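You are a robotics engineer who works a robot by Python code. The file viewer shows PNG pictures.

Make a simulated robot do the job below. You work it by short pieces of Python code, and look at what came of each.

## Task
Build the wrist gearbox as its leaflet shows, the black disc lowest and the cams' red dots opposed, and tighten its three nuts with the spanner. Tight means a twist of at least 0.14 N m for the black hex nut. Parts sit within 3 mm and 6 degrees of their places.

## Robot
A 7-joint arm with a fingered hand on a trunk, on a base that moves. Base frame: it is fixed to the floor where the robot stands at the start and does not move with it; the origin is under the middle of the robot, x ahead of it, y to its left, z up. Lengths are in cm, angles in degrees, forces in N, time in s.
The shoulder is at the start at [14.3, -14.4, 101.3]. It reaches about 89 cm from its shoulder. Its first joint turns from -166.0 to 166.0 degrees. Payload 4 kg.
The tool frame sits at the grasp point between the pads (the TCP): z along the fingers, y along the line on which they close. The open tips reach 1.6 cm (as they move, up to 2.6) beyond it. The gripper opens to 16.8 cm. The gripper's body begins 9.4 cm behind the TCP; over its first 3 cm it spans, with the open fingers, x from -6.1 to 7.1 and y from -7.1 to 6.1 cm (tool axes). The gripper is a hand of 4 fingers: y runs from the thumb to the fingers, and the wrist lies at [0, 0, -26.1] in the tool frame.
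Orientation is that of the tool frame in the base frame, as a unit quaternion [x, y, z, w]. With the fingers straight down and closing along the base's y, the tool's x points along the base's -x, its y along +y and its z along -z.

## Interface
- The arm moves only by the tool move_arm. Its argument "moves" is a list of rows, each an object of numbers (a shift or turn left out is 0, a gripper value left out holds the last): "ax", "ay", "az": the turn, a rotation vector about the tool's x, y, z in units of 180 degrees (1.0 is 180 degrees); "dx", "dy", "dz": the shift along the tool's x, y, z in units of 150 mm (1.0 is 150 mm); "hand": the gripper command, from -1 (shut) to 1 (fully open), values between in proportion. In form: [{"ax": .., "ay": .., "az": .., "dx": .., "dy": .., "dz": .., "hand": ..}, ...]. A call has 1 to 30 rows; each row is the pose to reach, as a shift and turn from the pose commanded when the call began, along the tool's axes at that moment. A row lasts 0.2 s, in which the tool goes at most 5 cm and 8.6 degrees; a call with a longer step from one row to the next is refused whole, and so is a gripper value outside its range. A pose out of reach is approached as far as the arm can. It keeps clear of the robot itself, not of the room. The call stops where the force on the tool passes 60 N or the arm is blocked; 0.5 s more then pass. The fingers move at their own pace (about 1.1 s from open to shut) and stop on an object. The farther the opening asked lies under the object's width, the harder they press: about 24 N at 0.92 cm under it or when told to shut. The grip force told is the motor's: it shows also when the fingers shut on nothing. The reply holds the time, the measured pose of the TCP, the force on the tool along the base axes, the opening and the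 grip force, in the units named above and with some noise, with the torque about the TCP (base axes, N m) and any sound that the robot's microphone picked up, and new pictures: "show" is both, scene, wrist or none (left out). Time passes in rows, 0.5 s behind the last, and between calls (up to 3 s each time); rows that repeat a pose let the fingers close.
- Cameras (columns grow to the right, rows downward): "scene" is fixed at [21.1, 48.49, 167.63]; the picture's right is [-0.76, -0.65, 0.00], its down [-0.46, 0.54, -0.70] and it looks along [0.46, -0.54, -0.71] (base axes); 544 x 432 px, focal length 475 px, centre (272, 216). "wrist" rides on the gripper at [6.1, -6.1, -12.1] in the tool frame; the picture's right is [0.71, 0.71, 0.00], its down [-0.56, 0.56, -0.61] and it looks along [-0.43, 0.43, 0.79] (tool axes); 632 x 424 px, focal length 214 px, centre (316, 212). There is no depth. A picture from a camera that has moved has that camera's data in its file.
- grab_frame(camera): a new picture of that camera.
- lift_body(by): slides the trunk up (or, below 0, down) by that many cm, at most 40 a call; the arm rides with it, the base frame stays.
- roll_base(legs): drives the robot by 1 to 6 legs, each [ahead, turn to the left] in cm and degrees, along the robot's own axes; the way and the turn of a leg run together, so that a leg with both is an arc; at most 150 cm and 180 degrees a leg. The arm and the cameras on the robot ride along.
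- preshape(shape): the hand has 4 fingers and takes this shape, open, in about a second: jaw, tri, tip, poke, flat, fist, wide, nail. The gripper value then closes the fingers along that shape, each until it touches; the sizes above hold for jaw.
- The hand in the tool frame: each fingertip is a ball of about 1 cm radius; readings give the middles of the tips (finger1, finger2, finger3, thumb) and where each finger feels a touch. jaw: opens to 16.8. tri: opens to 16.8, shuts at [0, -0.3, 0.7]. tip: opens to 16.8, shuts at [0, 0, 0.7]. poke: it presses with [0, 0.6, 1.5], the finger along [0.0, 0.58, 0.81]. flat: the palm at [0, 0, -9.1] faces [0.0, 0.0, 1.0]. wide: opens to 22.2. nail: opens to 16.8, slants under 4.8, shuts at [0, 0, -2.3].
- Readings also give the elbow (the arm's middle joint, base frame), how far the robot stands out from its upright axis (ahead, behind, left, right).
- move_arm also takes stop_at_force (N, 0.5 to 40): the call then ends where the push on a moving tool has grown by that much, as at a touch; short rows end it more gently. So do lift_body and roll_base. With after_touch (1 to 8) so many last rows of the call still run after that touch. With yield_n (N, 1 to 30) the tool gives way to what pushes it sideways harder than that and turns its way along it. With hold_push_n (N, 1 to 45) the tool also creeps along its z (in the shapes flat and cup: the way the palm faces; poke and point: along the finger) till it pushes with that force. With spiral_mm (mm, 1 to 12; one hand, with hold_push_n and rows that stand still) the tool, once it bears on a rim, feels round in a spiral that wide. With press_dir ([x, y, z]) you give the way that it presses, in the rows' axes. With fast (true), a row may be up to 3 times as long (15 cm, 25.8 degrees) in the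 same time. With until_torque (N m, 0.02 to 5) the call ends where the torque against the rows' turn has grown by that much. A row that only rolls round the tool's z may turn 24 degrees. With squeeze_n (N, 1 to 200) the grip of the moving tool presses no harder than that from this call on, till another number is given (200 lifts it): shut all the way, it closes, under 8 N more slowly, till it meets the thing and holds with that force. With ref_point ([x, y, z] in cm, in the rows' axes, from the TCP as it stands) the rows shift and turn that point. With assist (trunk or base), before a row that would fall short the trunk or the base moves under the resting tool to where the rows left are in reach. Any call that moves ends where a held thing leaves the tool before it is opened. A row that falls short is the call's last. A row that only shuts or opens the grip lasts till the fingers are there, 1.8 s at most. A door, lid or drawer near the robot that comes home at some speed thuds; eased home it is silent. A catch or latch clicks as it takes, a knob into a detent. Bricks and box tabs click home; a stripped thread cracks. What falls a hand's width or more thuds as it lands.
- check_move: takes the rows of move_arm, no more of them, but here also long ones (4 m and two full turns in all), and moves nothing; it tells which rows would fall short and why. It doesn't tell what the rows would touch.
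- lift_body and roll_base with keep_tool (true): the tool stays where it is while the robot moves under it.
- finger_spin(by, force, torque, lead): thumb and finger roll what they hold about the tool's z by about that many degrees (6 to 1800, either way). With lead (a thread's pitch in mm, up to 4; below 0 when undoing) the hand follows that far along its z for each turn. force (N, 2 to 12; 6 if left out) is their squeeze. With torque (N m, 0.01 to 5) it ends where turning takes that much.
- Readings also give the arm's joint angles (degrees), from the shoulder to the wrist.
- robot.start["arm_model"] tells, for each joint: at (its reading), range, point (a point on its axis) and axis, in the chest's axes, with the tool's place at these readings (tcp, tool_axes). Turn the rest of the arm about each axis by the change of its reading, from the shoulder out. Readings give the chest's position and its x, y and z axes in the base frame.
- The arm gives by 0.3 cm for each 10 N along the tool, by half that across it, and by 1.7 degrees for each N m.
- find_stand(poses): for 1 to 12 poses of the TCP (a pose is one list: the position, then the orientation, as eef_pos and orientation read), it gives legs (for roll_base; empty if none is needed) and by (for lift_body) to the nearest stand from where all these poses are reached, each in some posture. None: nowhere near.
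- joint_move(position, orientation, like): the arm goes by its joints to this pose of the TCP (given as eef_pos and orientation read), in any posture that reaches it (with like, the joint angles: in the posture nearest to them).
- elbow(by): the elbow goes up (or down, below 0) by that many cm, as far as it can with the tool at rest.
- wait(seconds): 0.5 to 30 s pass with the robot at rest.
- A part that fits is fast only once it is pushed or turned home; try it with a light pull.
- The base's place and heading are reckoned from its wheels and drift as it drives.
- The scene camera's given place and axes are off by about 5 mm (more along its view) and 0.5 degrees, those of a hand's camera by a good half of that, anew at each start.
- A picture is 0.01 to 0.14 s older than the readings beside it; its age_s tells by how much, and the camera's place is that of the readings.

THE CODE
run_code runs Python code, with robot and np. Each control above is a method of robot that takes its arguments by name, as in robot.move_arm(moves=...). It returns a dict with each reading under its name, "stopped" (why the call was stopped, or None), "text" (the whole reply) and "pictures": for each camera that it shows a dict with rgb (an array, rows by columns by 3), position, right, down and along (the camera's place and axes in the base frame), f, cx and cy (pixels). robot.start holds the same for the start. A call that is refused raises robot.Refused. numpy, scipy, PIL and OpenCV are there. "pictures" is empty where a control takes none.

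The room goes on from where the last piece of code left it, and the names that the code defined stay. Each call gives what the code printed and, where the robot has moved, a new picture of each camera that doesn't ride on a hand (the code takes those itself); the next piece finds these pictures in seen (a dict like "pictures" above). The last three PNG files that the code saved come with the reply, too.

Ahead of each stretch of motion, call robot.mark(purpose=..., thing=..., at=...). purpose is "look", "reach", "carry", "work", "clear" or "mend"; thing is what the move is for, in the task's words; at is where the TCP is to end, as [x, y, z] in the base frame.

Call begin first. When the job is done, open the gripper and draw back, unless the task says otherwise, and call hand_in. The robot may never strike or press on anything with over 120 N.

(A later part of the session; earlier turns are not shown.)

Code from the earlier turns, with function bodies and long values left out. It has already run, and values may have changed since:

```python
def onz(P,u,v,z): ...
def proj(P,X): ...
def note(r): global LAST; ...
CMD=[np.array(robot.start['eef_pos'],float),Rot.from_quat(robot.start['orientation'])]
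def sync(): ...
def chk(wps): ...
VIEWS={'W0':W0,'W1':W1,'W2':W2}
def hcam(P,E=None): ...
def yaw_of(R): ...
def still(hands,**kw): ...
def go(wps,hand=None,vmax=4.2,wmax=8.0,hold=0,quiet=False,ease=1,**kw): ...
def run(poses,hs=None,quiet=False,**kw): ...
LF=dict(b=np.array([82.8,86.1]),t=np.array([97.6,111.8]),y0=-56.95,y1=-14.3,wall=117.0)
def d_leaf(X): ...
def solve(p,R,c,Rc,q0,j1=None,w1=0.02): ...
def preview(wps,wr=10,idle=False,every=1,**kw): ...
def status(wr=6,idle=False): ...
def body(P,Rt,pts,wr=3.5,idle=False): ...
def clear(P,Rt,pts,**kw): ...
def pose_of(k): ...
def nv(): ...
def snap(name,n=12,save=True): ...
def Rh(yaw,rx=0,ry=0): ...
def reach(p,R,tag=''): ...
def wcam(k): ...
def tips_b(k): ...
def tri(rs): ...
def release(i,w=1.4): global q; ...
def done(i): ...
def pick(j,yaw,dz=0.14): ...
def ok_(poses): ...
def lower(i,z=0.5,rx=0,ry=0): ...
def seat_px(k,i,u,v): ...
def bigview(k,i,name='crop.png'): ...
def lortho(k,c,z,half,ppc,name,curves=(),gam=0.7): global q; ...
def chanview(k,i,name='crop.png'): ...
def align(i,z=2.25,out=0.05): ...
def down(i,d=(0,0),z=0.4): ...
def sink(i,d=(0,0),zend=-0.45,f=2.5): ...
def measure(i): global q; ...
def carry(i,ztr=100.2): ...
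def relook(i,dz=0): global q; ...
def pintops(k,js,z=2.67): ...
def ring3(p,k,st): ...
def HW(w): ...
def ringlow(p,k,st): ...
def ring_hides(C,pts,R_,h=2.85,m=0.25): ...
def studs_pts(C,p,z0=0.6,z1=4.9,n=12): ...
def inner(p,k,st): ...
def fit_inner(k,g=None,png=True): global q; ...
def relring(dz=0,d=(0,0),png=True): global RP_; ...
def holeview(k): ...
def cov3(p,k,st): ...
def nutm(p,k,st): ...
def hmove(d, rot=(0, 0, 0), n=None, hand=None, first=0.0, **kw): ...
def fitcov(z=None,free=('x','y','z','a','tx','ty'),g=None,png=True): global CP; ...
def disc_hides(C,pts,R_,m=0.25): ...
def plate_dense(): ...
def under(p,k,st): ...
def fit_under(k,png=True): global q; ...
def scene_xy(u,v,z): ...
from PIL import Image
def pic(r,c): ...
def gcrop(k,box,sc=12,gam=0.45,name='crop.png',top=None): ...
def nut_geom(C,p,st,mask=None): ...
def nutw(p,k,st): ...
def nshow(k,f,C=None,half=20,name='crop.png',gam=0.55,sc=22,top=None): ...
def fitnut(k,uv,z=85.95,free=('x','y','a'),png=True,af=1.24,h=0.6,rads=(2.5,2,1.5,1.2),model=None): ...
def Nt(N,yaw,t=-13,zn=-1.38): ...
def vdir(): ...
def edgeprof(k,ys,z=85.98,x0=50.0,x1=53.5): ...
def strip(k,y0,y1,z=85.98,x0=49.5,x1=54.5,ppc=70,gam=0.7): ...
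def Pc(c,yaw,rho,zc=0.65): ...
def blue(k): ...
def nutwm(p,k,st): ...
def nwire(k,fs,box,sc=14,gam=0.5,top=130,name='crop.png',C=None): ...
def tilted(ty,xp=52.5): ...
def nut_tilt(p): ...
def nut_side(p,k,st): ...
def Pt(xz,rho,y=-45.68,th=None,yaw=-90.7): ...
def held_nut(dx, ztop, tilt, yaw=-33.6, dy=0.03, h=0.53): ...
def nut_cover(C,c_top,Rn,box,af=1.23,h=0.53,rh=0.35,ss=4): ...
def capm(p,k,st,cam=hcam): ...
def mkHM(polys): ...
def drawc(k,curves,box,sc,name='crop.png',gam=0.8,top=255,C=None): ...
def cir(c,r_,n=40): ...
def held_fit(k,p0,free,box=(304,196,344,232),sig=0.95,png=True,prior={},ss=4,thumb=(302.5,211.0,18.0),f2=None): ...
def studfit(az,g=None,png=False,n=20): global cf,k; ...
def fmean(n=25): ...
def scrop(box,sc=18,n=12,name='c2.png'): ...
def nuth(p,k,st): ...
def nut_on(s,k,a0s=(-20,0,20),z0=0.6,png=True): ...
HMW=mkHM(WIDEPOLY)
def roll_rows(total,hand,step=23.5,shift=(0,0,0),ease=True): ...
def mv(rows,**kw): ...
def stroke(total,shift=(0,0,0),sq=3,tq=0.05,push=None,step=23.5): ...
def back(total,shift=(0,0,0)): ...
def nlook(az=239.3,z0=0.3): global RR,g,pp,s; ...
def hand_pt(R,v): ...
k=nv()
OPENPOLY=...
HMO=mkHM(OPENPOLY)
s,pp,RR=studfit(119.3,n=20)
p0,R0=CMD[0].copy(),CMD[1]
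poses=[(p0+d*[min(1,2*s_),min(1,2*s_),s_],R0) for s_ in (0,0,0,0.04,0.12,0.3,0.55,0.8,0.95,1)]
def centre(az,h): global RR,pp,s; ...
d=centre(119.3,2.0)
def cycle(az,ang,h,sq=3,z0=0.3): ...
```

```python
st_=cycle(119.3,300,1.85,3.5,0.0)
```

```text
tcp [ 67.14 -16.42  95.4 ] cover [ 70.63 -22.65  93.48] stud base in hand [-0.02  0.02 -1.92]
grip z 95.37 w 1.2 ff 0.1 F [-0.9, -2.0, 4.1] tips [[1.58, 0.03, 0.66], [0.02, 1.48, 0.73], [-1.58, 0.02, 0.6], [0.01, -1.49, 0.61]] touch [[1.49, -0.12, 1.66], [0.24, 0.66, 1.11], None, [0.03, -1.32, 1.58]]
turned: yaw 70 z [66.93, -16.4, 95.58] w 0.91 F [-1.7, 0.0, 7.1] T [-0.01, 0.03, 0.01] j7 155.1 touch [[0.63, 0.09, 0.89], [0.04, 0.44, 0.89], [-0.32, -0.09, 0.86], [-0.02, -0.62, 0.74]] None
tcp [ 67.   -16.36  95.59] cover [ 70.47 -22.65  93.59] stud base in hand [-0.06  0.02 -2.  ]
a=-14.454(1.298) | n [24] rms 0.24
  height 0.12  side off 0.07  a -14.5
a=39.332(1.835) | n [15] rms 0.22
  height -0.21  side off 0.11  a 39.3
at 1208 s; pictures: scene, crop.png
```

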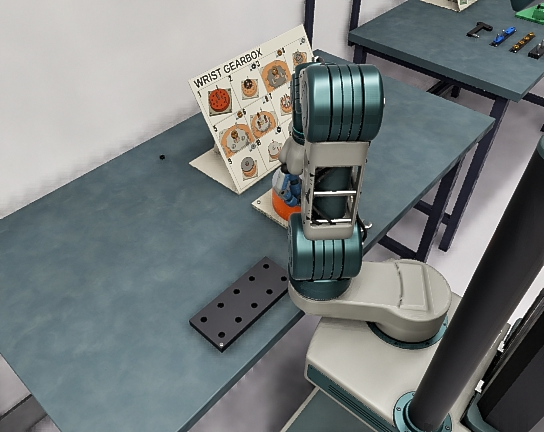

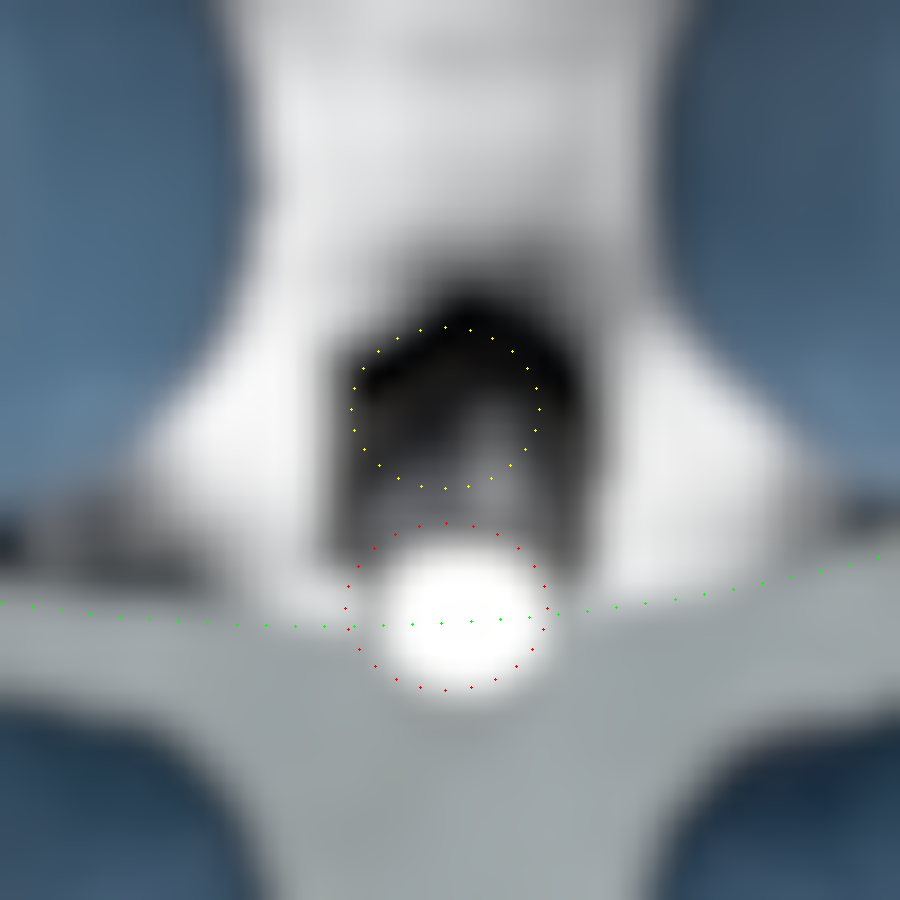

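```python
P=pic(robot.grab_frame(camera='scene'),'scene')
im=np.mean([pic(robot.grab_frame(camera='scene'),'scene')['rgb'].astype(float) for _ in range(10)],0)
sub=im[150:166,154:171].mean(2); w_=np.clip(np.median(sub)-sub-10,0,None); vv,uu=np.mgrid[150:166,154:171]
uv=((w_*uu).sum()/w_.sum(),(w_*vv).sum()/w_.sum()); print(uv, onz(P,uv[0],uv[1],86.2), scene_xy(uv[0],uv[1],86.2))
print('nut1 by scene was', onz(P,153.6,368.6,86.2), 'true (63.5,29.96)')
print(LF)
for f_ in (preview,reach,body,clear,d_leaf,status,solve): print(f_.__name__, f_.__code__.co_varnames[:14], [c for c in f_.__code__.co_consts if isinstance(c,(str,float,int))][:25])
```

```text
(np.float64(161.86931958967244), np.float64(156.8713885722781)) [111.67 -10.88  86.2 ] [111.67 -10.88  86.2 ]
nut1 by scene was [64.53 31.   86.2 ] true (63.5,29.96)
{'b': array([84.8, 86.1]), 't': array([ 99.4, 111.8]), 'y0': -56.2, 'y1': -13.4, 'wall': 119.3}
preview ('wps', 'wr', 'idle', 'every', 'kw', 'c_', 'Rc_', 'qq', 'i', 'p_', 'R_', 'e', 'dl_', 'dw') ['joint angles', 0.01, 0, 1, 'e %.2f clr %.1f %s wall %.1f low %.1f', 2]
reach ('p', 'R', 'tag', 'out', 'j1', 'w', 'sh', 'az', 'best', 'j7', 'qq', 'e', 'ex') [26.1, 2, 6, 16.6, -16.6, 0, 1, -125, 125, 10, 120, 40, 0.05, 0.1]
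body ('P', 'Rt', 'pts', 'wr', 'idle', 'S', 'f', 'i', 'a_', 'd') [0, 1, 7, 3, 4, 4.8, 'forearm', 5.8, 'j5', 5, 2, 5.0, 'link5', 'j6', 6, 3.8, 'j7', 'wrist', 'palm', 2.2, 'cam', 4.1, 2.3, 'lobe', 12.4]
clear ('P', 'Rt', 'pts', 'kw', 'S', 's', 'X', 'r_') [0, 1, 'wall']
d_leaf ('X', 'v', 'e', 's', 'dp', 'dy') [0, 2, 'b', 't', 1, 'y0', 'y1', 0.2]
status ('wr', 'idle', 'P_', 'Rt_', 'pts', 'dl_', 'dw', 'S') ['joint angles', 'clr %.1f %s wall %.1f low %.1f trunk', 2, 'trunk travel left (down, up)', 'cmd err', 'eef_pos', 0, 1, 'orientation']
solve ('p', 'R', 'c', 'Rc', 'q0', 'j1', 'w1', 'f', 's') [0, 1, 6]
at 1208 s; pictures: none, as the robot has not moved
```

```python
PK=np.array([0,0.6,1.5])
def Ppoke(pt,al,tau):
    R=Rh(al+90,-tau,0); return (np.array(pt,float)-R.apply(PK),R)
print(Ppoke([0,0,0],-35,36)[1].apply([0,0.58,0.81]), Ppoke([0,0,0],-35,36)[1].apply([0,0,1]))
for al,tau in ((-25,40),(-35,40),(-35,45),(-45,45)):
    p_,R_=Ppoke([111.3,-11.3,86.5],al,tau)
    print(al,tau,'wrist',np.round(p_-R_.apply([0,0,26.1]),1),'cam',np.round(p_+R_.apply([6.1,-6.1,-12.1]),1))
    reach(p_,R_,tag='%d %d'%(al,tau))
```

```text
[ 0.01 -0.   -1.  ] [ 0.48 -0.34 -0.81]
-25 40 wrist [ 95.6  -4.  108. ] cam [105.5 -15.3 101.2]
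-25 40 [[-20, 23, 47, 84, 16, 12, -164], [20, -33, 49, 81, 25, 16, -155], [50, -70, 67, 46, 34, 32, -160]]
-35 40 wrist [ 97.1  -1.4 108. ] cam [104.8 -14.2 101.2]
-35 40 [[-58, 65, 77, 25, 24, 39, -172], [-20, 18, 51, 77, 25, 17, -156], [20, -37, 54, 71, 34, 24, -149]]
-35 45 wrist [ 95.7  -0.3 106.4] cam [103.8 -13.5 100.9]
-35 45 [[-60, 67, 72, 40, 23, 26, -168], [-20, 16, 50, 82, 28, 9, -154], [20, -39, 54, 75, 38, 17, -147], [47, -73, 81, 23, 52, 37, -164]]
-45 45 wrist [ 97.8   2.2 106.4] cam [103.5 -12.2 100.9]
-45 45 [[-55, 56, 82, 20, 38, 36, -169], [-20, 12, 56, 71, 37, 18, -149], [20, -42, 63, 58, 48, 28, -146]]
at 1208 s; pictures: none, as the robot has not moved
```

```python
sync(); p0=CMD[0].copy(); y0=yaw_of(CMD[1])
wpA=[(p0+[0,0,3.5],Rh(y0)),(np.array([68.5,-13,103.5]),Rh(140)),(np.array([73,-5,105]),Rh(240)),(np.array([81,3,104.5]),Rh(340)),(np.array([91,6,102.5]),Rh(45,-15,0))]
wpB=[Ppoke([102,2,98.5],-38,34),Ppoke([110.3,-8.5,94.0],-35,42),Ppoke([111.3,-11.0,91.0],-35,42)]
chk(wpA+wpB+[Ppoke([111.3,-11.3,86.5],-35,42)])
preview(wpA+wpB+[Ppoke([111.3,-11.3,86.5],-35,42)])
```

```text
would fall short: row 4, 5, 8, 9 (row 4: joint 5, 7 at its end (1 is at the shoulder); short by 1.7 cm and 34.0 degrees; another posture of the arm reaches the last pose; with assist the robot looks for a place from which the rows are in reach)
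fingertips at the last pose, as now bent (base frame): [[109.9, -13.0, 87.3], [109.8, -10.0, 85.6], [112.6, -9.1, 87.3], [112.6, -12.0, 88.9]]
[ 66.9 -16.4  97.4] [-33.  80.  -8. 129.  -0.  60. 155.] e 0.00 clr 15.3 knuckle wall 44.1 low 99.6
[ 67.  -16.2  99.4] [-33.  79. -10. 126.  -0.  64. 151.] e 0.00 clr 16.1 knuckle wall 43.8 low 101.6
[ 67.2 -15.8  99.9] [-33.  78. -11. 126.  -0.  65. 144.] e 0.00 clr 16.0 knuckle wall 43.4 low 102.1
[ 67.4 -15.4 100.4] [-33.  77. -12. 125.  -0.  66. 137.] e 0.00 clr 16.0 knuckle wall 43.2 low 102.6
[ 67.6 -15.  100.9] [-33.  76. -12. 125.  -0.  67. 130.] e 0.00 clr 16.2 knuckle wall 42.6 low 103.1
[ 67.7 -14.6 101.4] [-33.  76. -13. 124.  -0.  69. 123.] e 0.00 clr 16.5 knuckle wall 41.8 low 103.6
[ 67.9 -14.2 101.9] [-33.  75. -13. 124.  -0.  70. 116.] e 0.00 clr 17.0 knuckle wall 41.1 low 104.1
[ 68.1 -13.9 102.4] [-33.  74. -14. 123.  -0.  71. 109.] e 0.00 clr 17.7 knuckle wall 40.6 low 104.6
[ 68.3 -13.5 102.9] [-33.  73. -14. 123.  -0.  72. 102.] e 0.00 clr 18.5 knuckle wall 40.2 low 105.1
[ 68.5 -13.1 103.3] [-33.  72. -15. 122.  -0.  73.  95.] e 0.00 clr 18.2 knuckle wall 40.0 low 105.5
[ 68.8 -12.5 103.6] [-33.  70. -15. 122.  -0.  73.  89.] e 0.00 clr 17.5 knuckle wall 39.9 low 105.8
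[ 69.1 -11.9 103.7] [-33.  69. -15. 122.  -0.  73.  83.] e 0.00 clr 16.8 knuckle wall 39.8 low 105.9
[ 69.5 -11.3 103.8] [-33.  67. -15. 122.  -0.  74.  76.] e 0.00 clr 16.2 knuckle wall 39.9 low 106.0
[ 69.8 -10.7 103.9] [-33.  66. -15. 121.  -0.  74.  70.] e 0.00 clr 15.8 knuckle wall 40.2 low 106.1
[ 70.2 -10.  104.1] [-33.  64. -15. 121.  -0.  74.  64.] e 0.00 clr 15.7 knuckle wall 40.4 low 106.3
[ 70.5  -9.4 104.2] [-33.  62. -15. 121.  -0.  74.  58.] e 0.00 clr 15.8 knuckle wall 40.1 low 106.4
[ 70.9  -8.8 104.3] [-33.  61. -15. 121.  -0.  75.  51.] e 0.00 clr 16.2 knuckle wall 39.9 low 106.5
[ 71.2  -8.1 104.4] [-33.  59. -15. 120.  -0.  75.  45.] e 0.00 clr 16.8 knuckle wall 39.8 low 106.6
[ 71.6  -7.5 104.5] [-33.  57. -15. 120.  -0.  75.  39.] e 0.00 clr 17.6 knuckle wall 39.9 low 106.7
[ 71.9  -6.9 104.6] [-33.  56. -15. 120.  -0.  75.  33.] e 0.00 clr 16.8 knuckle wall 40.1 low 106.8
[ 72.3  -6.3 104.8] [-33.  54. -15. 119.  -0.  76.  27.] e 0.00 clr 15.9 knuckle wall 40.4 low 107.0
[ 72.6  -5.6 104.9] [-33.  53. -14. 119.  -0.  76.  20.] e 0.00 clr 15.3 knuckle wall 39.5 low 107.1
[ 73.1  -5.  105. ] [-33.  51. -14. 118.  -0.  76.  14.] e 0.00 clr 14.9 knuckle wall 38.5 low 107.2
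[ 73.6  -4.4 105. ] [-33.  49. -13. 117.  -0.  76.   8.] e 0.00 clr 14.6 knuckle wall 37.5 low 107.2
[ 74.3  -3.7 104.9] [-33.  48. -12. 116.  -0.  76.   2.] e 0.00 clr 14.5 knuckle wall 36.6 low 107.1
[ 74.9  -3.1 104.9] [-33.  46. -11. 116.  -0.  75.  -5.] e 0.00 clr 14.8 knuckle wall 35.8 low 107.1
[ 75.5  -2.5 104.8] [-33.  44. -10. 115.  -0.  75. -11.] e 0.00 clr 15.3 knuckle wall 35.1 low 107.0
[ 76.1  -1.9 104.8] [-33.  43.  -9. 114.  -0.  75. -17.] e 0.00 clr 16.1 knuckle wall 34.6 low 107.0
[ 76.8  -1.2 104.8] [-33.  42.  -8. 112.  -0.  75. -24.] e 0.00 clr 15.3 knuckle wall 34.2 low 107.0
[ 77.4  -0.6 104.7] [-33.  40.  -6. 111.  -0.  75. -30.] e 0.00 clr 14.4 knuckle wall 33.9 low 106.9
[ 78.    0.  104.7] [-33.  39.  -5. 110.  -0.  75. -37.] e 0.00 clr 13.7 knuckle wall 33.7 low 106.9
[ 78.6   0.6 104.6] [-33.  38.  -4. 109.  -0.  75. -43.] e 0.00 clr 13.2 knuckle wall 33.7 low 106.8
[ 79.3   1.3 104.6] [-33.  36.  -3. 107.  -0.  75. -50.] e 0.00 clr 13.1 knuckle wall 33.2 low 106.8
[ 79.9   1.9 104.6] [-33.  35.  -1. 106.  -0.  75. -57.] e 0.00 clr 13.4 knuckle wall 31.9 low 106.8
[ 80.5   2.5 104.5] [-33.  34.   0. 105.  -0.  75. -63.] e 0.00 clr 13.9 knuckle wall 30.8 low 106.7
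[ 81.4   3.1 104.4] [-33.  32.   2. 103.   3.  75. -72.] e 0.00 clr 14.6 knuckle wall 29.6 low 106.5
[ 82.5   3.4 104.2] [-33.  29.   4. 101.   9.  74. -82.] e 0.00 clr 15.4 knuckle wall 28.3 low 106.1
[ 83.7   3.8 104. ] [-33.  26.   6.  99.  15.  74. -92.] e 0.00 clr 14.3 knuckle wall 27.0 low 105.7
[ 84.8   4.2 103.7] [ -33.   24.    9.   97.   20.   72. -102.] e 0.00 clr 13.3 knuckle wall 25.9 low 105.2
[ 86.    4.5 103.5] [ -33.   21.   11.   95.   24.   71. -112.] e 0.00 clr 12.6 knuckle wall 25.0 low 104.7
[ 87.2   4.9 103.3] [ -33.   20.   13.   93.   27.   69. -121.] e 0.00 clr 12.2 knuckle wall 24.2 low 104.2
[ 88.4   5.2 103. ] [ -33.   18.   14.   92.   29.   68. -129.] e 0.00 clr 12.2 knuckle wall 23.5 low 103.7
[ 89.6   5.6 102.8] [ -33.   17.   16.   90.   30.   66. -137.] e 0.00 clr 12.6 knuckle wall 22.9 low 103.3
[ 91.1   5.7 102.5] [ -33.   16.   18.   89.   32.   63. -144.] e 0.00 clr 13.1 knuckle wall 22.1 low 102.6
[ 94.    5.  101.8] [ -33.   16.   21.   87.   34.   57. -149.] e 0.00 clr 12.9 knuckle wall 19.9 low 101.3
[ 97.8   3.6 101. ] [ -33.   16.   25.   85.   36.   49. -152.] e 0.00 clr 11.2 knuckle wall 16.4 low 99.5
[101.2   1.9 100. ] [ -33.   18.   30.   83.   36.   41. -155.] e 0.00 clr 9.2 knuckle wall 13.4 low 97.7
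[104.   -0.7  98.8] [ -33.   21.   33.   82.   34.   35. -156.] e 0.00 clr 7.0 cam wall 10.9 low 96.0
[106.4  -3.8  97.4] [ -33.   25.   37.   79.   31.   30. -158.] e 0.00 clr 4.2 cam wall 8.7 low 94.3
[108.8  -6.9  96. ] [ -33.   29.   42.   75.   29.   26. -160.] e 0.00 clr 2.8 cam wall 6.6 low 92.6
[110.4  -9.5  93.7] [ -33.   33.   47.   72.   26.   23. -162.] e 0.00 clr 3.7 cam wall 5.0 low 90.1
[110.8 -10.8  90.1] [ -33.   35.   52.   71.   24.   19. -161.] e 0.00 clr 5.8 cam wall 4.6 low 86.5
[110.8 -11.   88. ] [ -33.   35.   54.   71.   24.   17. -160.] e 0.00 clr 6.8 cam wall 4.6 low 84.4
at 1208 s; pictures: scene
```

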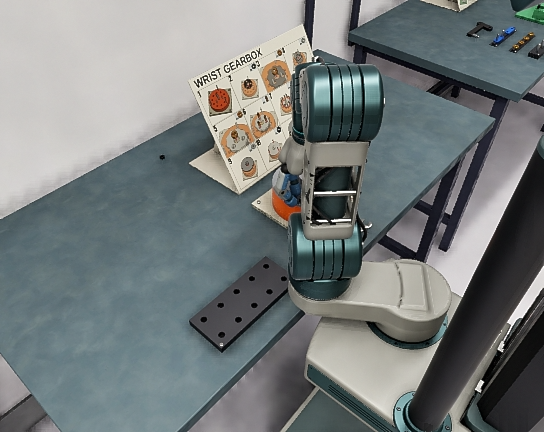

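```python
robot.mark(purpose='reach', thing='black hex nut', at=[110.8,-11,88])
r=go(wpA[:3],hand=HW(4.0))
wpB=[Ppoke([101,3,97.5],-38,34),Ppoke([108.5,-2.5,92.5],-35,42),Ppoke([110.8,-9.5,90.5],-35,42)]
chk(wpA[3:]+wpB+[Ppoke([111.3,-11.3,86.5],-35,42)])
```

```text
t 1213.2 pos [73.1, -4.94, 104.61] yaw -119.7 tilt 0.2 F [0.0, -0.3, -0.3] T [-0.04, 0.05, -0.02] w 4.1 ff 0.1 stop None q [-33.7, 51.1, -14.2, 119.0, 0.7, 74.9, 13.3]
    joints allow a turn about the tool's z of: [160.0, -210.0]
    stops so far: 2, the hardest at 87 N
every row is in reach
fingertips at the last pose, as now bent (base frame): [[109.6, -13.5, 87.3], [109.5, -9.7, 85.3], [113.0, -8.6, 87.3], [113.1, -12.2, 89.4]]
at 1213 s; pictures: scene
```

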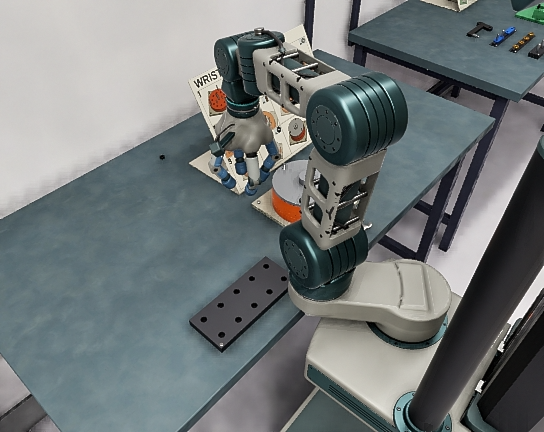

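```python
r=go(wpA[3:]+wpB[:1],hand=HW(8.0))
r=robot.preshape(shape='poke'); note(r); print(r['fingertips'],r['grip_width'],r['stopped'])
k=nv(); snap(k,n=16,save=False); P=VIEWS[k]
Image.fromarray(np.uint8(P['rgb'].clip(0,255))).resize((1264,848),Image.LANCZOS).save('w.png')
print(proj(wcam(k),np.array([[111.3,-11.3,86.2]]))*2)
```

```text
t 1218.6 pos [100.91, 3.52, 99.06] yaw 52.4 tilt 33.8 F [-0.1, -0.7, -0.3] T [-0.01, 0.02, -0.01] w 7.98 ff 0.1 stop None q [-21.7, -1.8, 28.5, 88.4, 39.6, 38.8, -149.1]
    joints allow a turn about the tool's z of: [330.0, -20.0]
    stops so far: 2, the hardest at 87 N
[[1.98, 0.0, -2.4], [0.03, 1.96, -2.04], [-2.04, 0.03, -2.25], [0.01, 0.21, 0.61]] 0.0 None
[[608.75  85.96]]
at 1220 s; pictures: scene, w.png
```

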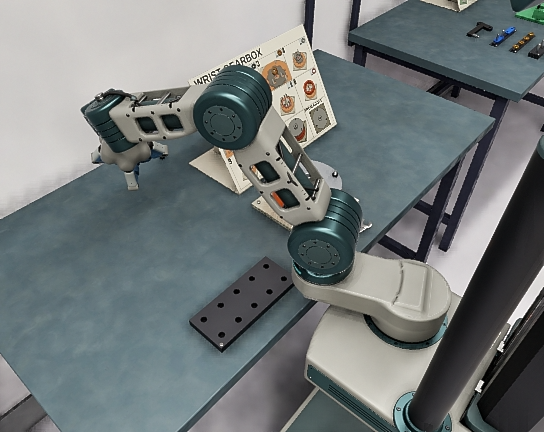

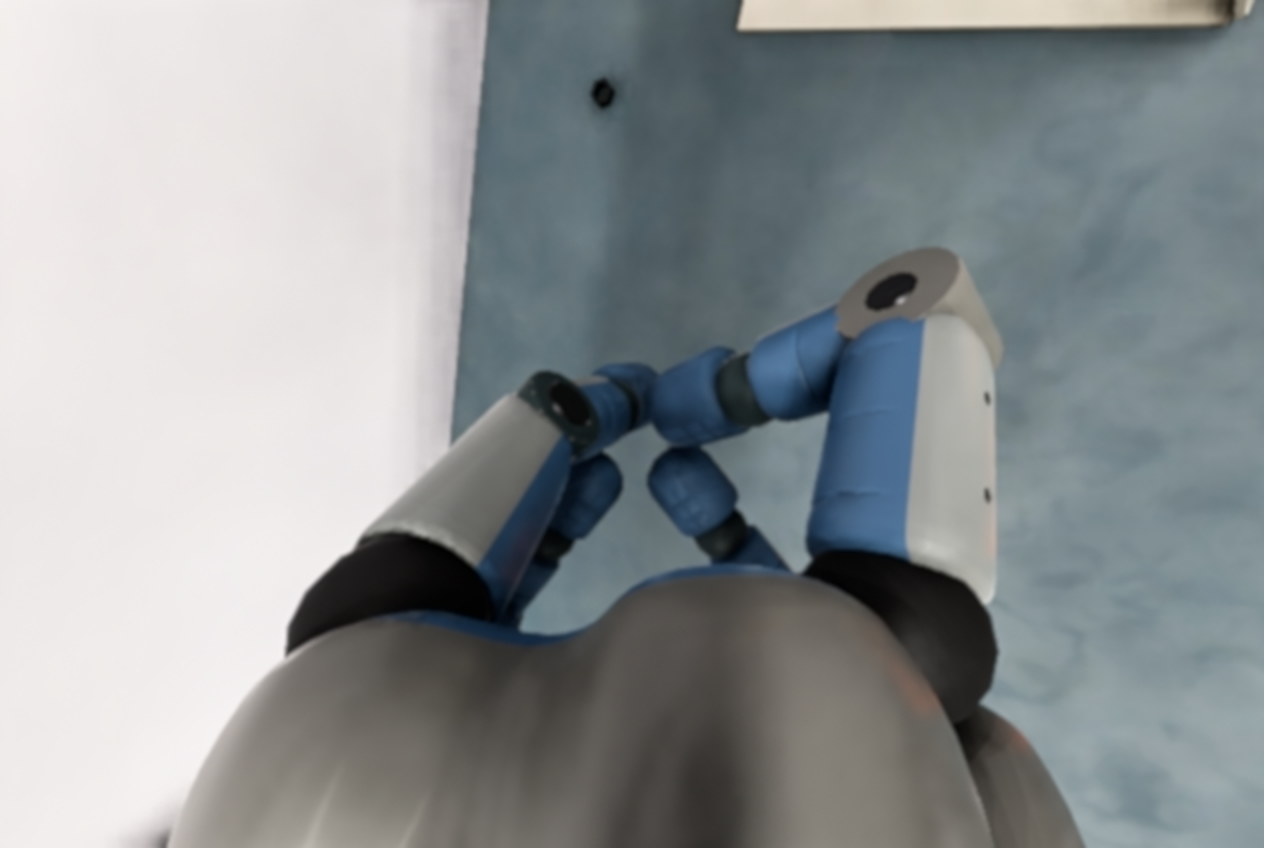

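```python
f=fitnut(k,(301.5,46.5),z=85.95,h=0.53,af=1.23,png=False)
C=hcam(VIEWS[k])
def onplane(C,uv,axis,val):
    d=(uv[0]-C['cx'])/C['f']*np.array(C['right'])+(uv[1]-C['cy'])/C['f']*np.array(C['down'])+np.array(C['along'])
    t=(val-C['position'][axis])/d[axis]; return np.array(C['position'])+t*d
for y in (-1.0,-1.15,-1.3): print('f1 knuckle',y,np.round(onplane(C,(445,146),1,y),2),'rim',np.round(onplane(C,(470,124),1,y),2),np.round(onplane(C,(419,162),1,y),2))
print('thumb knuckle',np.round(onplane(C,(283.5,202),0,-1.15),2))
Cw=wcam(k)
for uv in ((369,15),(613,14),(244,0),(224,220)): print(uv,np.round(onz(Cw,uv[0],uv[1],85.95),1))
print(pose_of(k)[0],CMD[0])
```

```text
x=111.672(0.012) y=-10.933(0.010) a=-36.292(1.967) | n [30] rms 0.18
x=111.672(0.012) y=-10.933(0.010) a=23.763(1.962) | n [30] rms 0.18
x=111.672(0.012) y=-10.933(0.010) a=23.772(1.961) | n [30] rms 0.18
f1 knuckle -1.0 [-7.32 -1.    4.84] rim [-8.28 -1.    4.65] [-6.4  -1.    4.71]
f1 knuckle -1.15 [-7.29 -1.15  5.06] rim [-8.22 -1.15  4.87] [-6.39 -1.15  4.93]
f1 knuckle -1.3 [-7.25 -1.3   5.27] rim [-8.15 -1.3   5.09] [-6.38 -1.3   5.15]
thumb knuckle [-1.15 -3.22  4.24]
(369, 15) [104.3 -14.2  86. ]
(613, 14) [ 85.3 -14.1  86. ]
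(244, 0) [121.4 -15.9  86. ]
(224, 220) [121.8  15.   86. ]
[100.86   3.55  99.07] [100.73   3.21  99.08]
at 1220 s; pictures: none, as the robot has not moved
```

```python
TB=np.array([0,0.21,0.61])
def Pball(pt,al,tau):
    R=Rh(al+90,-tau,0); return (np.array(pt,float)-R.apply(TB),R)
wpC=[Pball([108.8,-1.5,92.3],-37,34),Pball([111.3,-8.5,90.3],-36,34),Pball([111.6,-11.0,89.8],-36,34)]
chk(wpC+[Pball([111.7,-10.95,87.2],-36,34)]); preview(wpC+[Pball([111.7,-10.95,87.2],-36,34)])
```

```text
every row is in reach
fingertips at the last pose, as now bent (base frame): [[109.4, -11.4, 89.6], [109.3, -9.0, 88.2], [111.8, -8.3, 89.4], [111.8, -10.7, 87.0]]
[102.2   2.4  98. ] [ -22.    1.   31.   86.   38.   38. -150.] e 0.00 clr 9.9 knuckle wall 12.5 low 95.5
[105.    0.7  95.7] [ -22.    4.   37.   80.   35.   36. -151.] e 0.00 clr 8.2 cam wall 9.7 low 93.3
[107.7  -1.2  93.7] [ -22.    8.   44.   73.   33.   36. -154.] e 0.00 clr 7.4 cam wall 7.0 low 91.2
[109.6  -4.   92.2] [ -22.   12.   48.   69.   30.   35. -156.] e 0.00 clr 6.7 cam wall 5.1 low 89.7
[110.8  -7.7  91.2] [ -22.   17.   51.   66.   27.   34. -159.] e 0.00 clr 6.5 cam wall 3.9 low 88.7
[111.4 -10.2  89.3] [ -22.   21.   54.   64.   24.   32. -160.] e 0.00 clr 6.6 j6 wall 3.2 low 86.8
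[111.6 -10.9  87.8] [ -22.   22.   55.   64.   23.   30. -160.] e 0.00 clr 6.0 j6 wall 3.1 low 85.3
at 1220 s; pictures: scene
```

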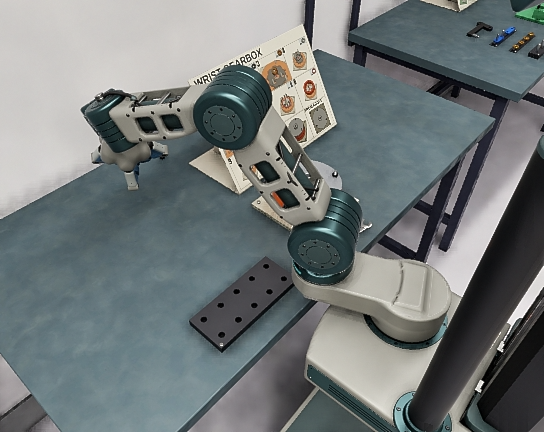

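```python
r=go(wpC,hand=LASTH if 'LASTH' in globals() else 1,vmax=2.8)
print(r['fingertips'])
k=nv(); snap(k,n=20,save=False); P=VIEWS[k]
Image.fromarray(np.uint8(P['rgb'].clip(0,255))).resize((1264,848),Image.LANCZOS).save('w.png')
print(proj(wcam(k),np.array([[111.67,-10.93,86.2]]))*2, tips_b(k)[3])
```

```text
t 1222.6 pos [111.49, -10.77, 90.24] yaw 54.4 tilt 34.0 F [0.5, 0.6, 0.4] T [0.0, 0.01, 0.0] w 0.0 ff 0.2 stop None q [-7.4, 2.2, 50.0, 69.2, 26.4, 31.6, -157.3]
    joints allow a turn about the tool's z of: [340.0, -10.0]
    stops so far: 2, the hardest at 87 N
[[2.01, -0.07, -2.5], [0.01, 2.1, -2.59], [-2.11, 0.0, -2.62], [-0.04, 0.0, 0.66]]
[[666.12 384.62]] [111.84 -10.9   89.72]
at 1223 s; pictures: scene, w.png
```

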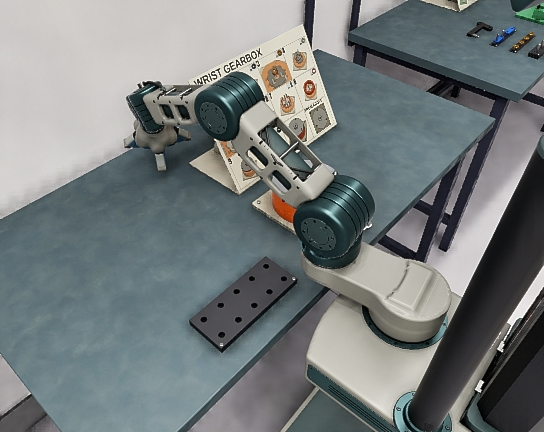

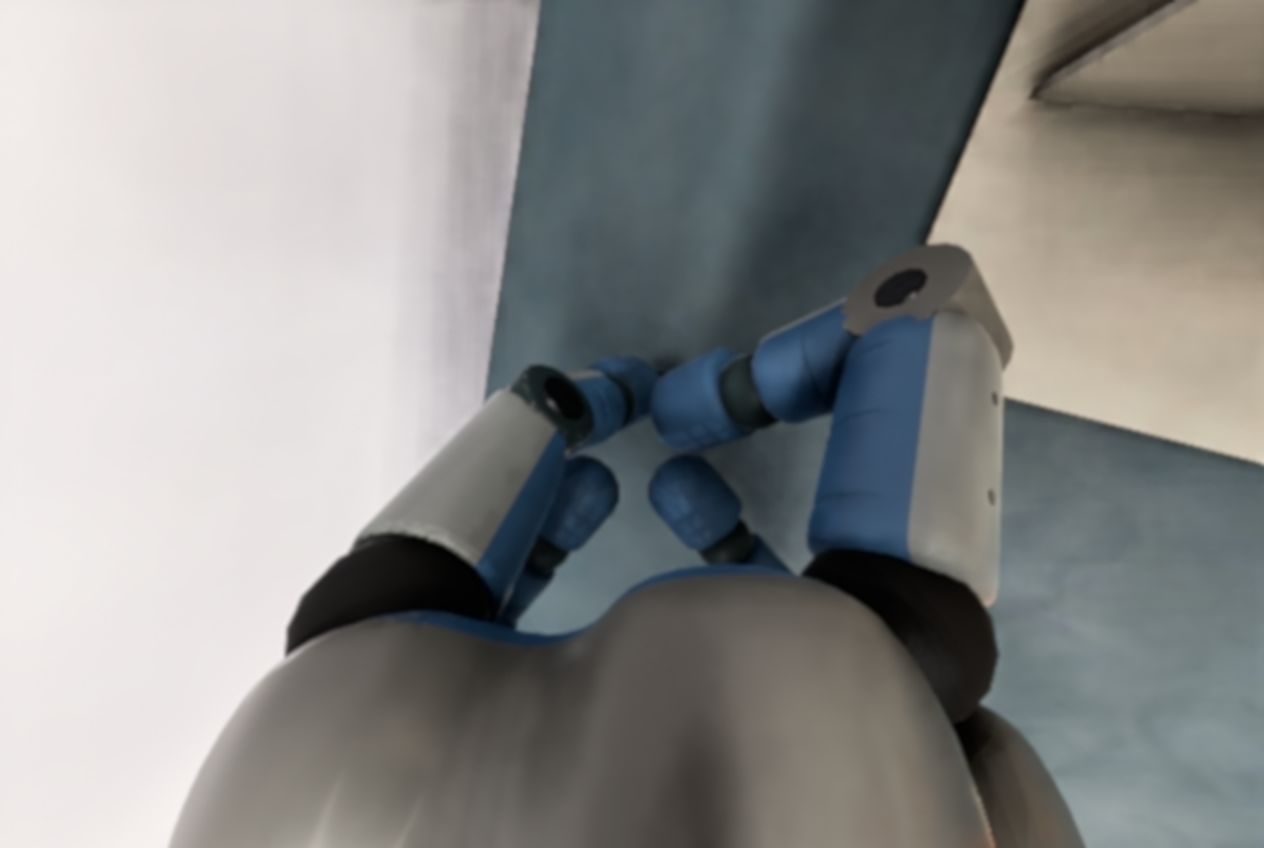

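```python
snap(k,n=40,save=False)
nwire(k,[None,dict(x=111.67,y=-10.93,z=85.95,a=23.8,af=1.23,h=0.53)],(313,172,353,212),sc=16,top=70,gam=0.7)
Cw=wcam(k)
for uv in ((500.5,198.5),(511,0.5),(462,122),(631,232)): print(uv,np.round(onz(Cw,uv[0],uv[1],86.1),2))
```

```text
(500.5, 198.5) [100.55 -14.    86.1 ]
(511, 0.5) [104.52 -24.63  86.1 ]
(462, 122) [104.45 -18.08  86.1 ]
(631, 232) [ 94.24 -14.04  86.1 ]
at 1223 s; pictures: crop.png
```

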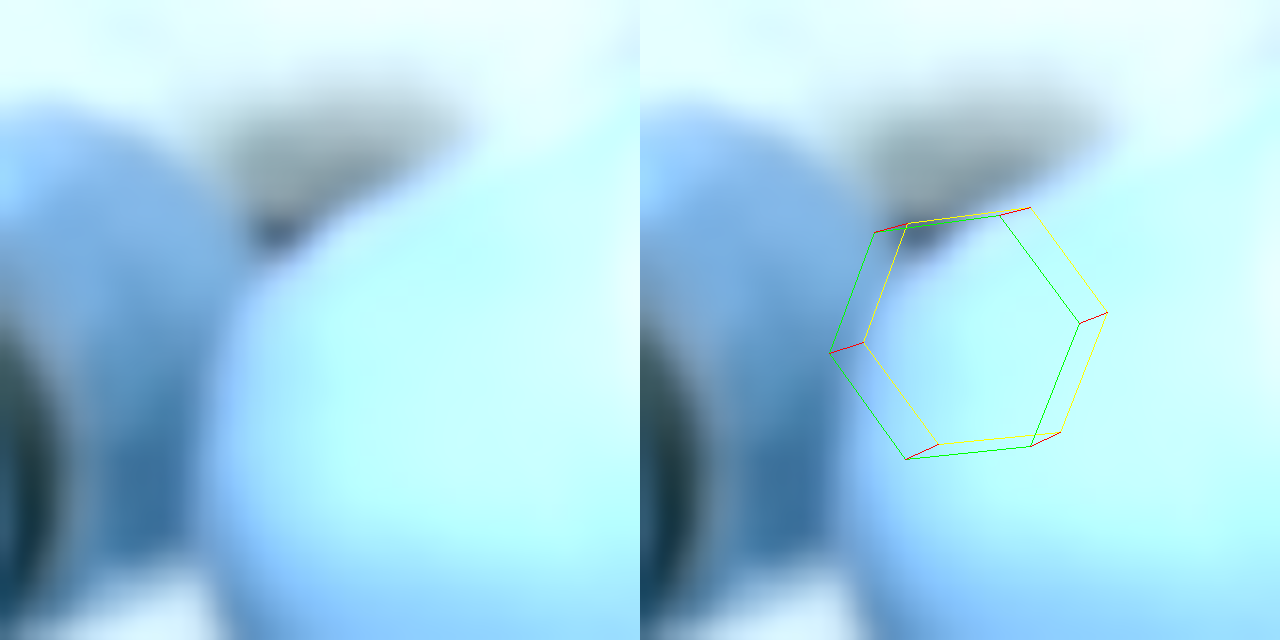

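```python
p0,R0=CMD[0].copy(),CMD[1]
r=run([(p0+np.array([-0.1*s_,-0.04*s_,-2.1*s_]),R0) for s_ in (0.15,0.45,0.75,0.93,1)],hs=[1]*5,stop_at_force=4)
r=still([1]*6,hold_push_n=3,press_dir=vdir())
k=nv(); snap(k,n=20,save=False); print(tips_b(k)[3],VIEWS[k]['rd']['fingertips'])
nwire(k,[None,dict(x=111.67,y=-10.93,z=85.95,a=23.8,af=1.23,h=0.53)],(300,172,340,212),sc=16,top=90,gam=0.7)
```

```text
t 1224.0 pos [111.48, -10.81, 88.16] yaw 54.4 tilt 34.0 F [-0.3, 0.4, 0.3] T [0.01, 0.01, 0.03] w 0.0 ff 0.0 stop None q [-7.3, 2.1, 52.2, 69.9, 25.7, 29.1, -155.9]
    joints allow a turn about the tool's z of: [340.0, -10.0]
    stops so far: 2, the hardest at 87 N
   tips [[2.01, -0.07, -2.5], [0.01, 2.1, -2.59], [-2.11, 0.0, -2.62], [-0.04, 0.0, 0.66]]
t 1225.4 pos [111.48, -10.77, 88.12] yaw 54.3 tilt 34.1 F [-0.6, 0.1, 3.1] T [-0.03, -0.04, -0.05] w 0.0 ff 0.0 stop None q [-7.4, 2.1, 52.3, 70.0, 25.7, 28.7, -155.7]
    mean force: [-0.32, 0.26, 2.66]
    touch: [-, -, -, [0.1, 0.02, 1.77]]
    joints allow a turn about the tool's z of: [340.0, -10.0]
    stops so far: 2, the hardest at 87 N
[111.81 -10.89  87.55] [[2.01, -0.07, -2.5], [0.01, 2.1, -2.59], [-2.11, 0.0, -2.62], [-0.04, 0.0, 0.66]]
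at 1225 s; pictures: scene, crop.png
```

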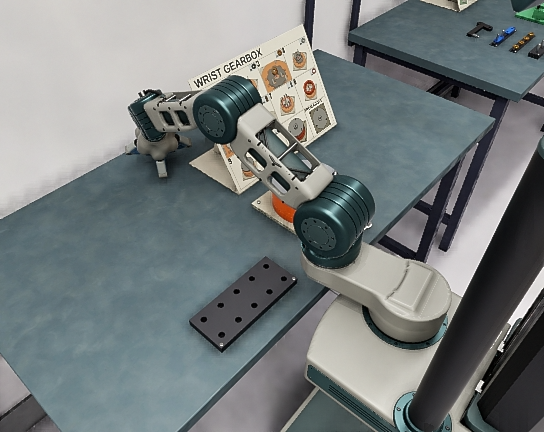

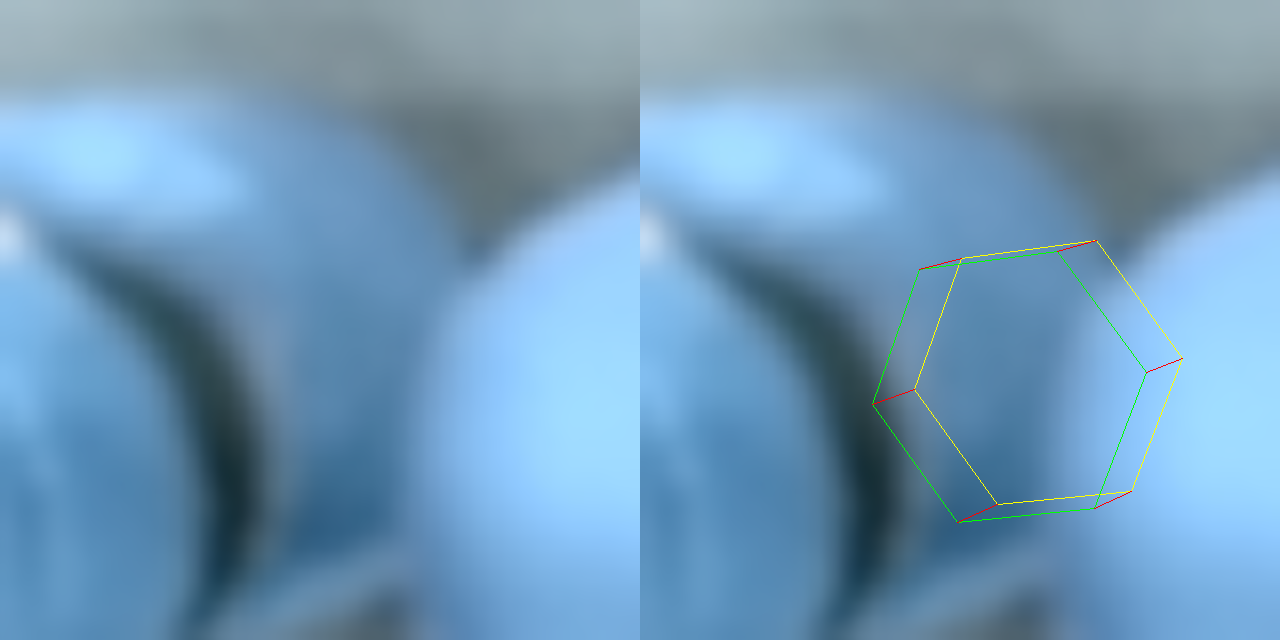

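```python
robot.mark(purpose='carry', thing='black hex nut', at=[58.5,27.5,87.9])
sync(); p0,R0=CMD[0].copy(),CMD[1]
dv=np.array([np.cos(np.radians(144)),np.sin(np.radians(144)),0])
r=run([(p0+dv*s_,R0) for s_ in (0,0.15,0.45,0.9,1.5,2.1,2.7,3.0,3.0)],hs=[1]*9,hold_push_n=4,press_dir=vdir())
k=nv(); snap(k,n=20,save=False); tb=tips_b(k)[3]; print(tb,VIEWS[k]['rd']['fingertips'])
gcrop(k,(276,150,356,230),12,0.7)
```

```text
t 1227.5 pos [109.05, -8.98, 88.11] yaw 54.3 tilt 34.3 F [0.6, -0.7, 4.1] T [-0.04, -0.06, -0.01] w 0.0 ff 0.0 stop None q [-9.1, 2.0, 47.1, 79.9, 25.8, 24.8, -152.3]
    touch: [-, -, -, [0.1, -0.05, 1.74]]
    joints allow a turn about the tool's z of: [330.0, -20.0]
    stops so far: 2, the hardest at 87 N
   tips [[2.01, -0.07, -2.5], [0.01, 2.1, -2.59], [-2.11, 0.0, -2.62], [0.02, 0.13, 0.61]]
[109.18  -9.13  87.54] [[2.01, -0.07, -2.5], [0.01, 2.1, -2.59], [-2.11, 0.0, -2.62], [0.02, 0.13, 0.61]]
at 1227 s; pictures: scene, crop.png
```

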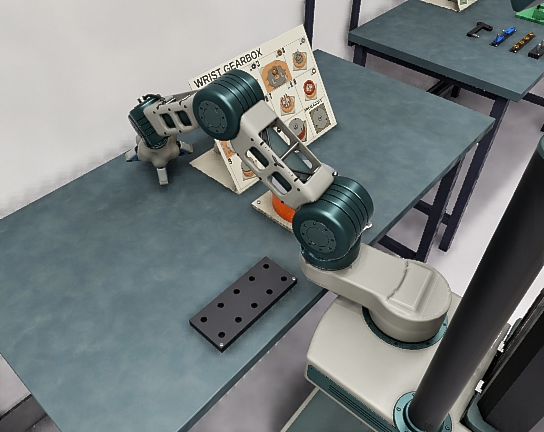

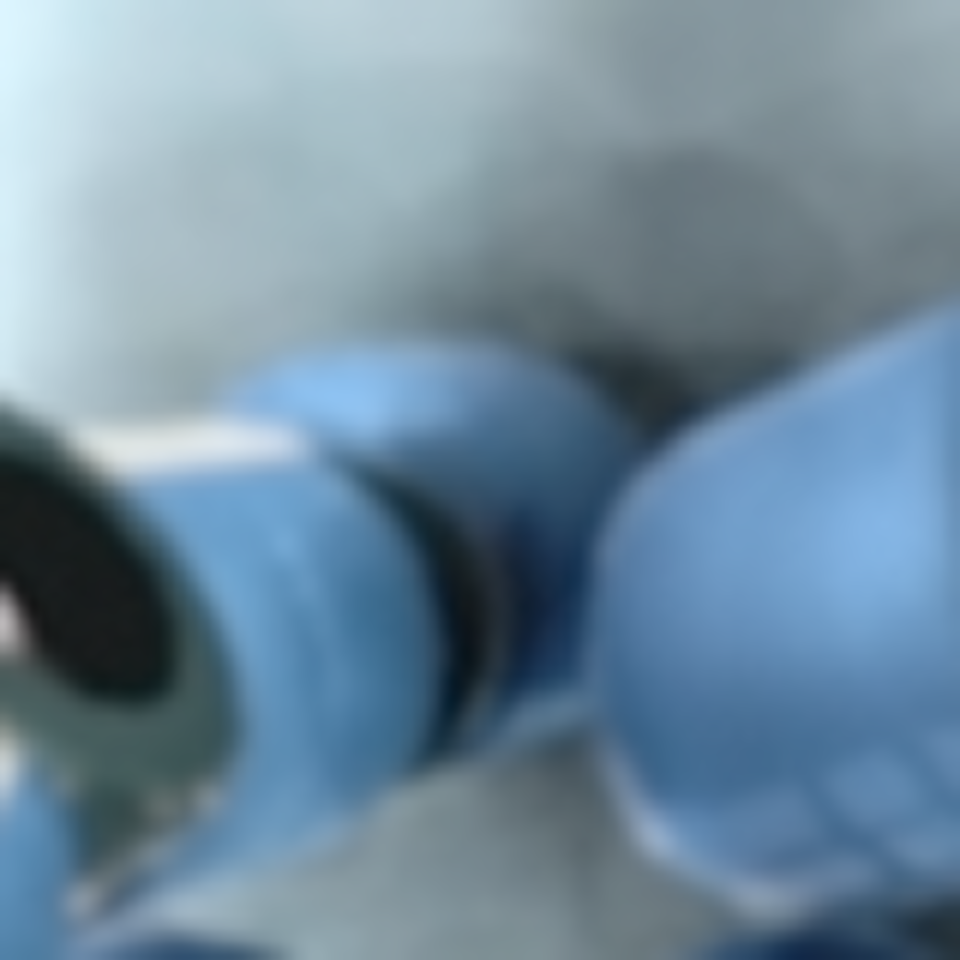

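```python
sync(); p0,R0=CMD[0].copy(),CMD[1]
from scipy.interpolate import CubicSpline
way=np.array([p0[:2],[101,-1.5],[86,13.5],[71,25.0],[58.3,28.0]])
dd=np.r_[0,np.cumsum(np.linalg.norm(np.diff(way,axis=0),axis=1))]; sp=CubicSpline(dd,way,bc_type='natural'); print(dd)
chk([(np.r_[sp(s_),p0[2]],R0) for s_ in np.linspace(4,dd[-1],14)])
```

```text
[ 0.   10.99 32.2  51.1  64.15]
every row is in reach
fingertips at the last pose, as now bent (base frame): [[55.9, 27.3, 90.2], [55.7, 30.0, 89.0], [58.3, 30.6, 90.2], [58.5, 27.9, 87.5]]
at 1227 s; pictures: scene
```

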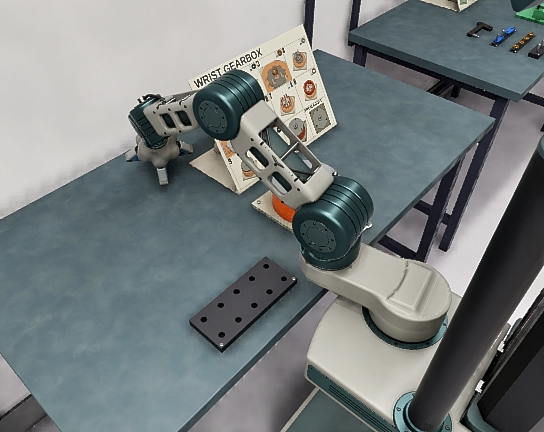

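```python
ss=np.cumsum([0.15,0.4,0.7,1.0]+[1.3]*21+[1.0,0.6,0.3])
r=run([(np.r_[sp(s_),p0[2]],R0) for s_ in ss],hs=[1]*len(ss),hold_push_n=5,press_dir=vdir())
k=nv(); snap(k,n=12,save=False); tb=tips_b(k)[3]; print(ss[-1],tb,VIEWS[k]['rd']['fingertips'])
P=VIEWS[k]; Image.fromarray(np.uint8(P['rgb'].clip(0,255))).resize((1264,848),Image.LANCZOS).save('w.png')
```

```text
t 1233.4 pos [86.59, 12.99, 88.12] yaw 54.2 tilt 34.2 F [0.9, -0.8, 5.0] T [-0.04, -0.06, 0.01] w 0.0 ff 0.1 stop None q [-34.8, -7.0, 25.6, 121.2, 36.4, 21.4, -118.0]
    touch: [-, -, -, [0.09, 0.01, 1.76]]
    joints allow a turn about the tool's z of: [310.0, -60.0]
    stops so far: 2, the hardest at 87 N
   tips [[2.01, -0.07, -2.5], [0.01, 2.1, -2.59], [-2.11, 0.0, -2.62], [0.04, -0.04, 0.59]]
31.450000000000014 [86.86 12.76 87.56] [[2.01, -0.07, -2.5], [0.01, 2.1, -2.59], [-2.11, 0.0, -2.62], [0.04, -0.04, 0.59]]
at 1233 s; pictures: scene, w.png
```

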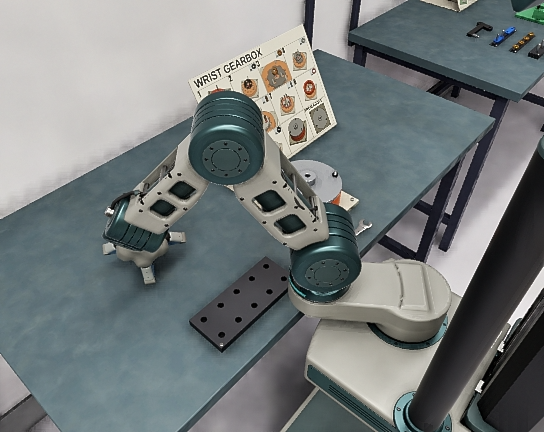

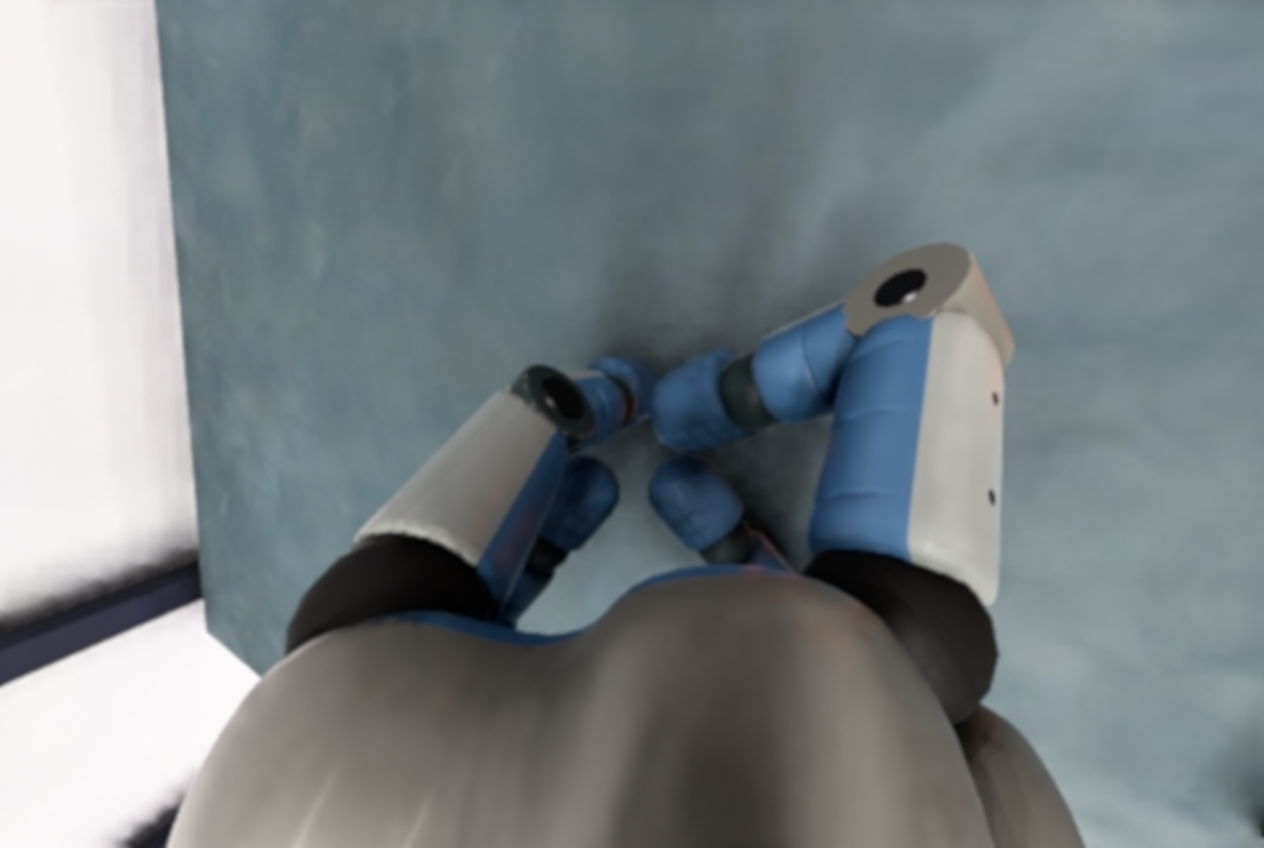

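```python
stp=np.array([0.2,0.5,0.9]+[1.35]*21+[1.1,0.8,0.5,0.2]); ss2=ss[-1]+np.cumsum(stp)*(dd[-1]-ss[-1])/stp.sum()
r=run([(np.r_[sp(s_),p0[2]],R0) for s_ in ss2],hs=[1]*len(ss2),hold_push_n=5,press_dir=vdir())
k=nv(); snap(k,n=8,save=False); tb=tips_b(k)[3]; print(tb)
```

```text
t 1239.4 pos [58.28, 28.14, 88.05] yaw 54.2 tilt 34.1 F [1.7, 0.5, 5.1] T [-0.06, -0.09, 0.01] w 0.0 ff 0.0 stop None q [-67.6, -18.4, 20.7, 130.5, 39.1, 42.1, -79.9]
    touch: [-, -, -, [0.15, -0.03, 1.71]]
    joints allow a turn about the tool's z of: [270.0, -100.0]
    stops so far: 2, the hardest at 87 N
   tips [[2.01, -0.07, -2.5], [0.01, 2.1, -2.59], [-2.11, 0.0, -2.62], [-0.02, 0.07, 0.57]]
[58.56 28.04 87.52]
at 1240 s; pictures: scene
```

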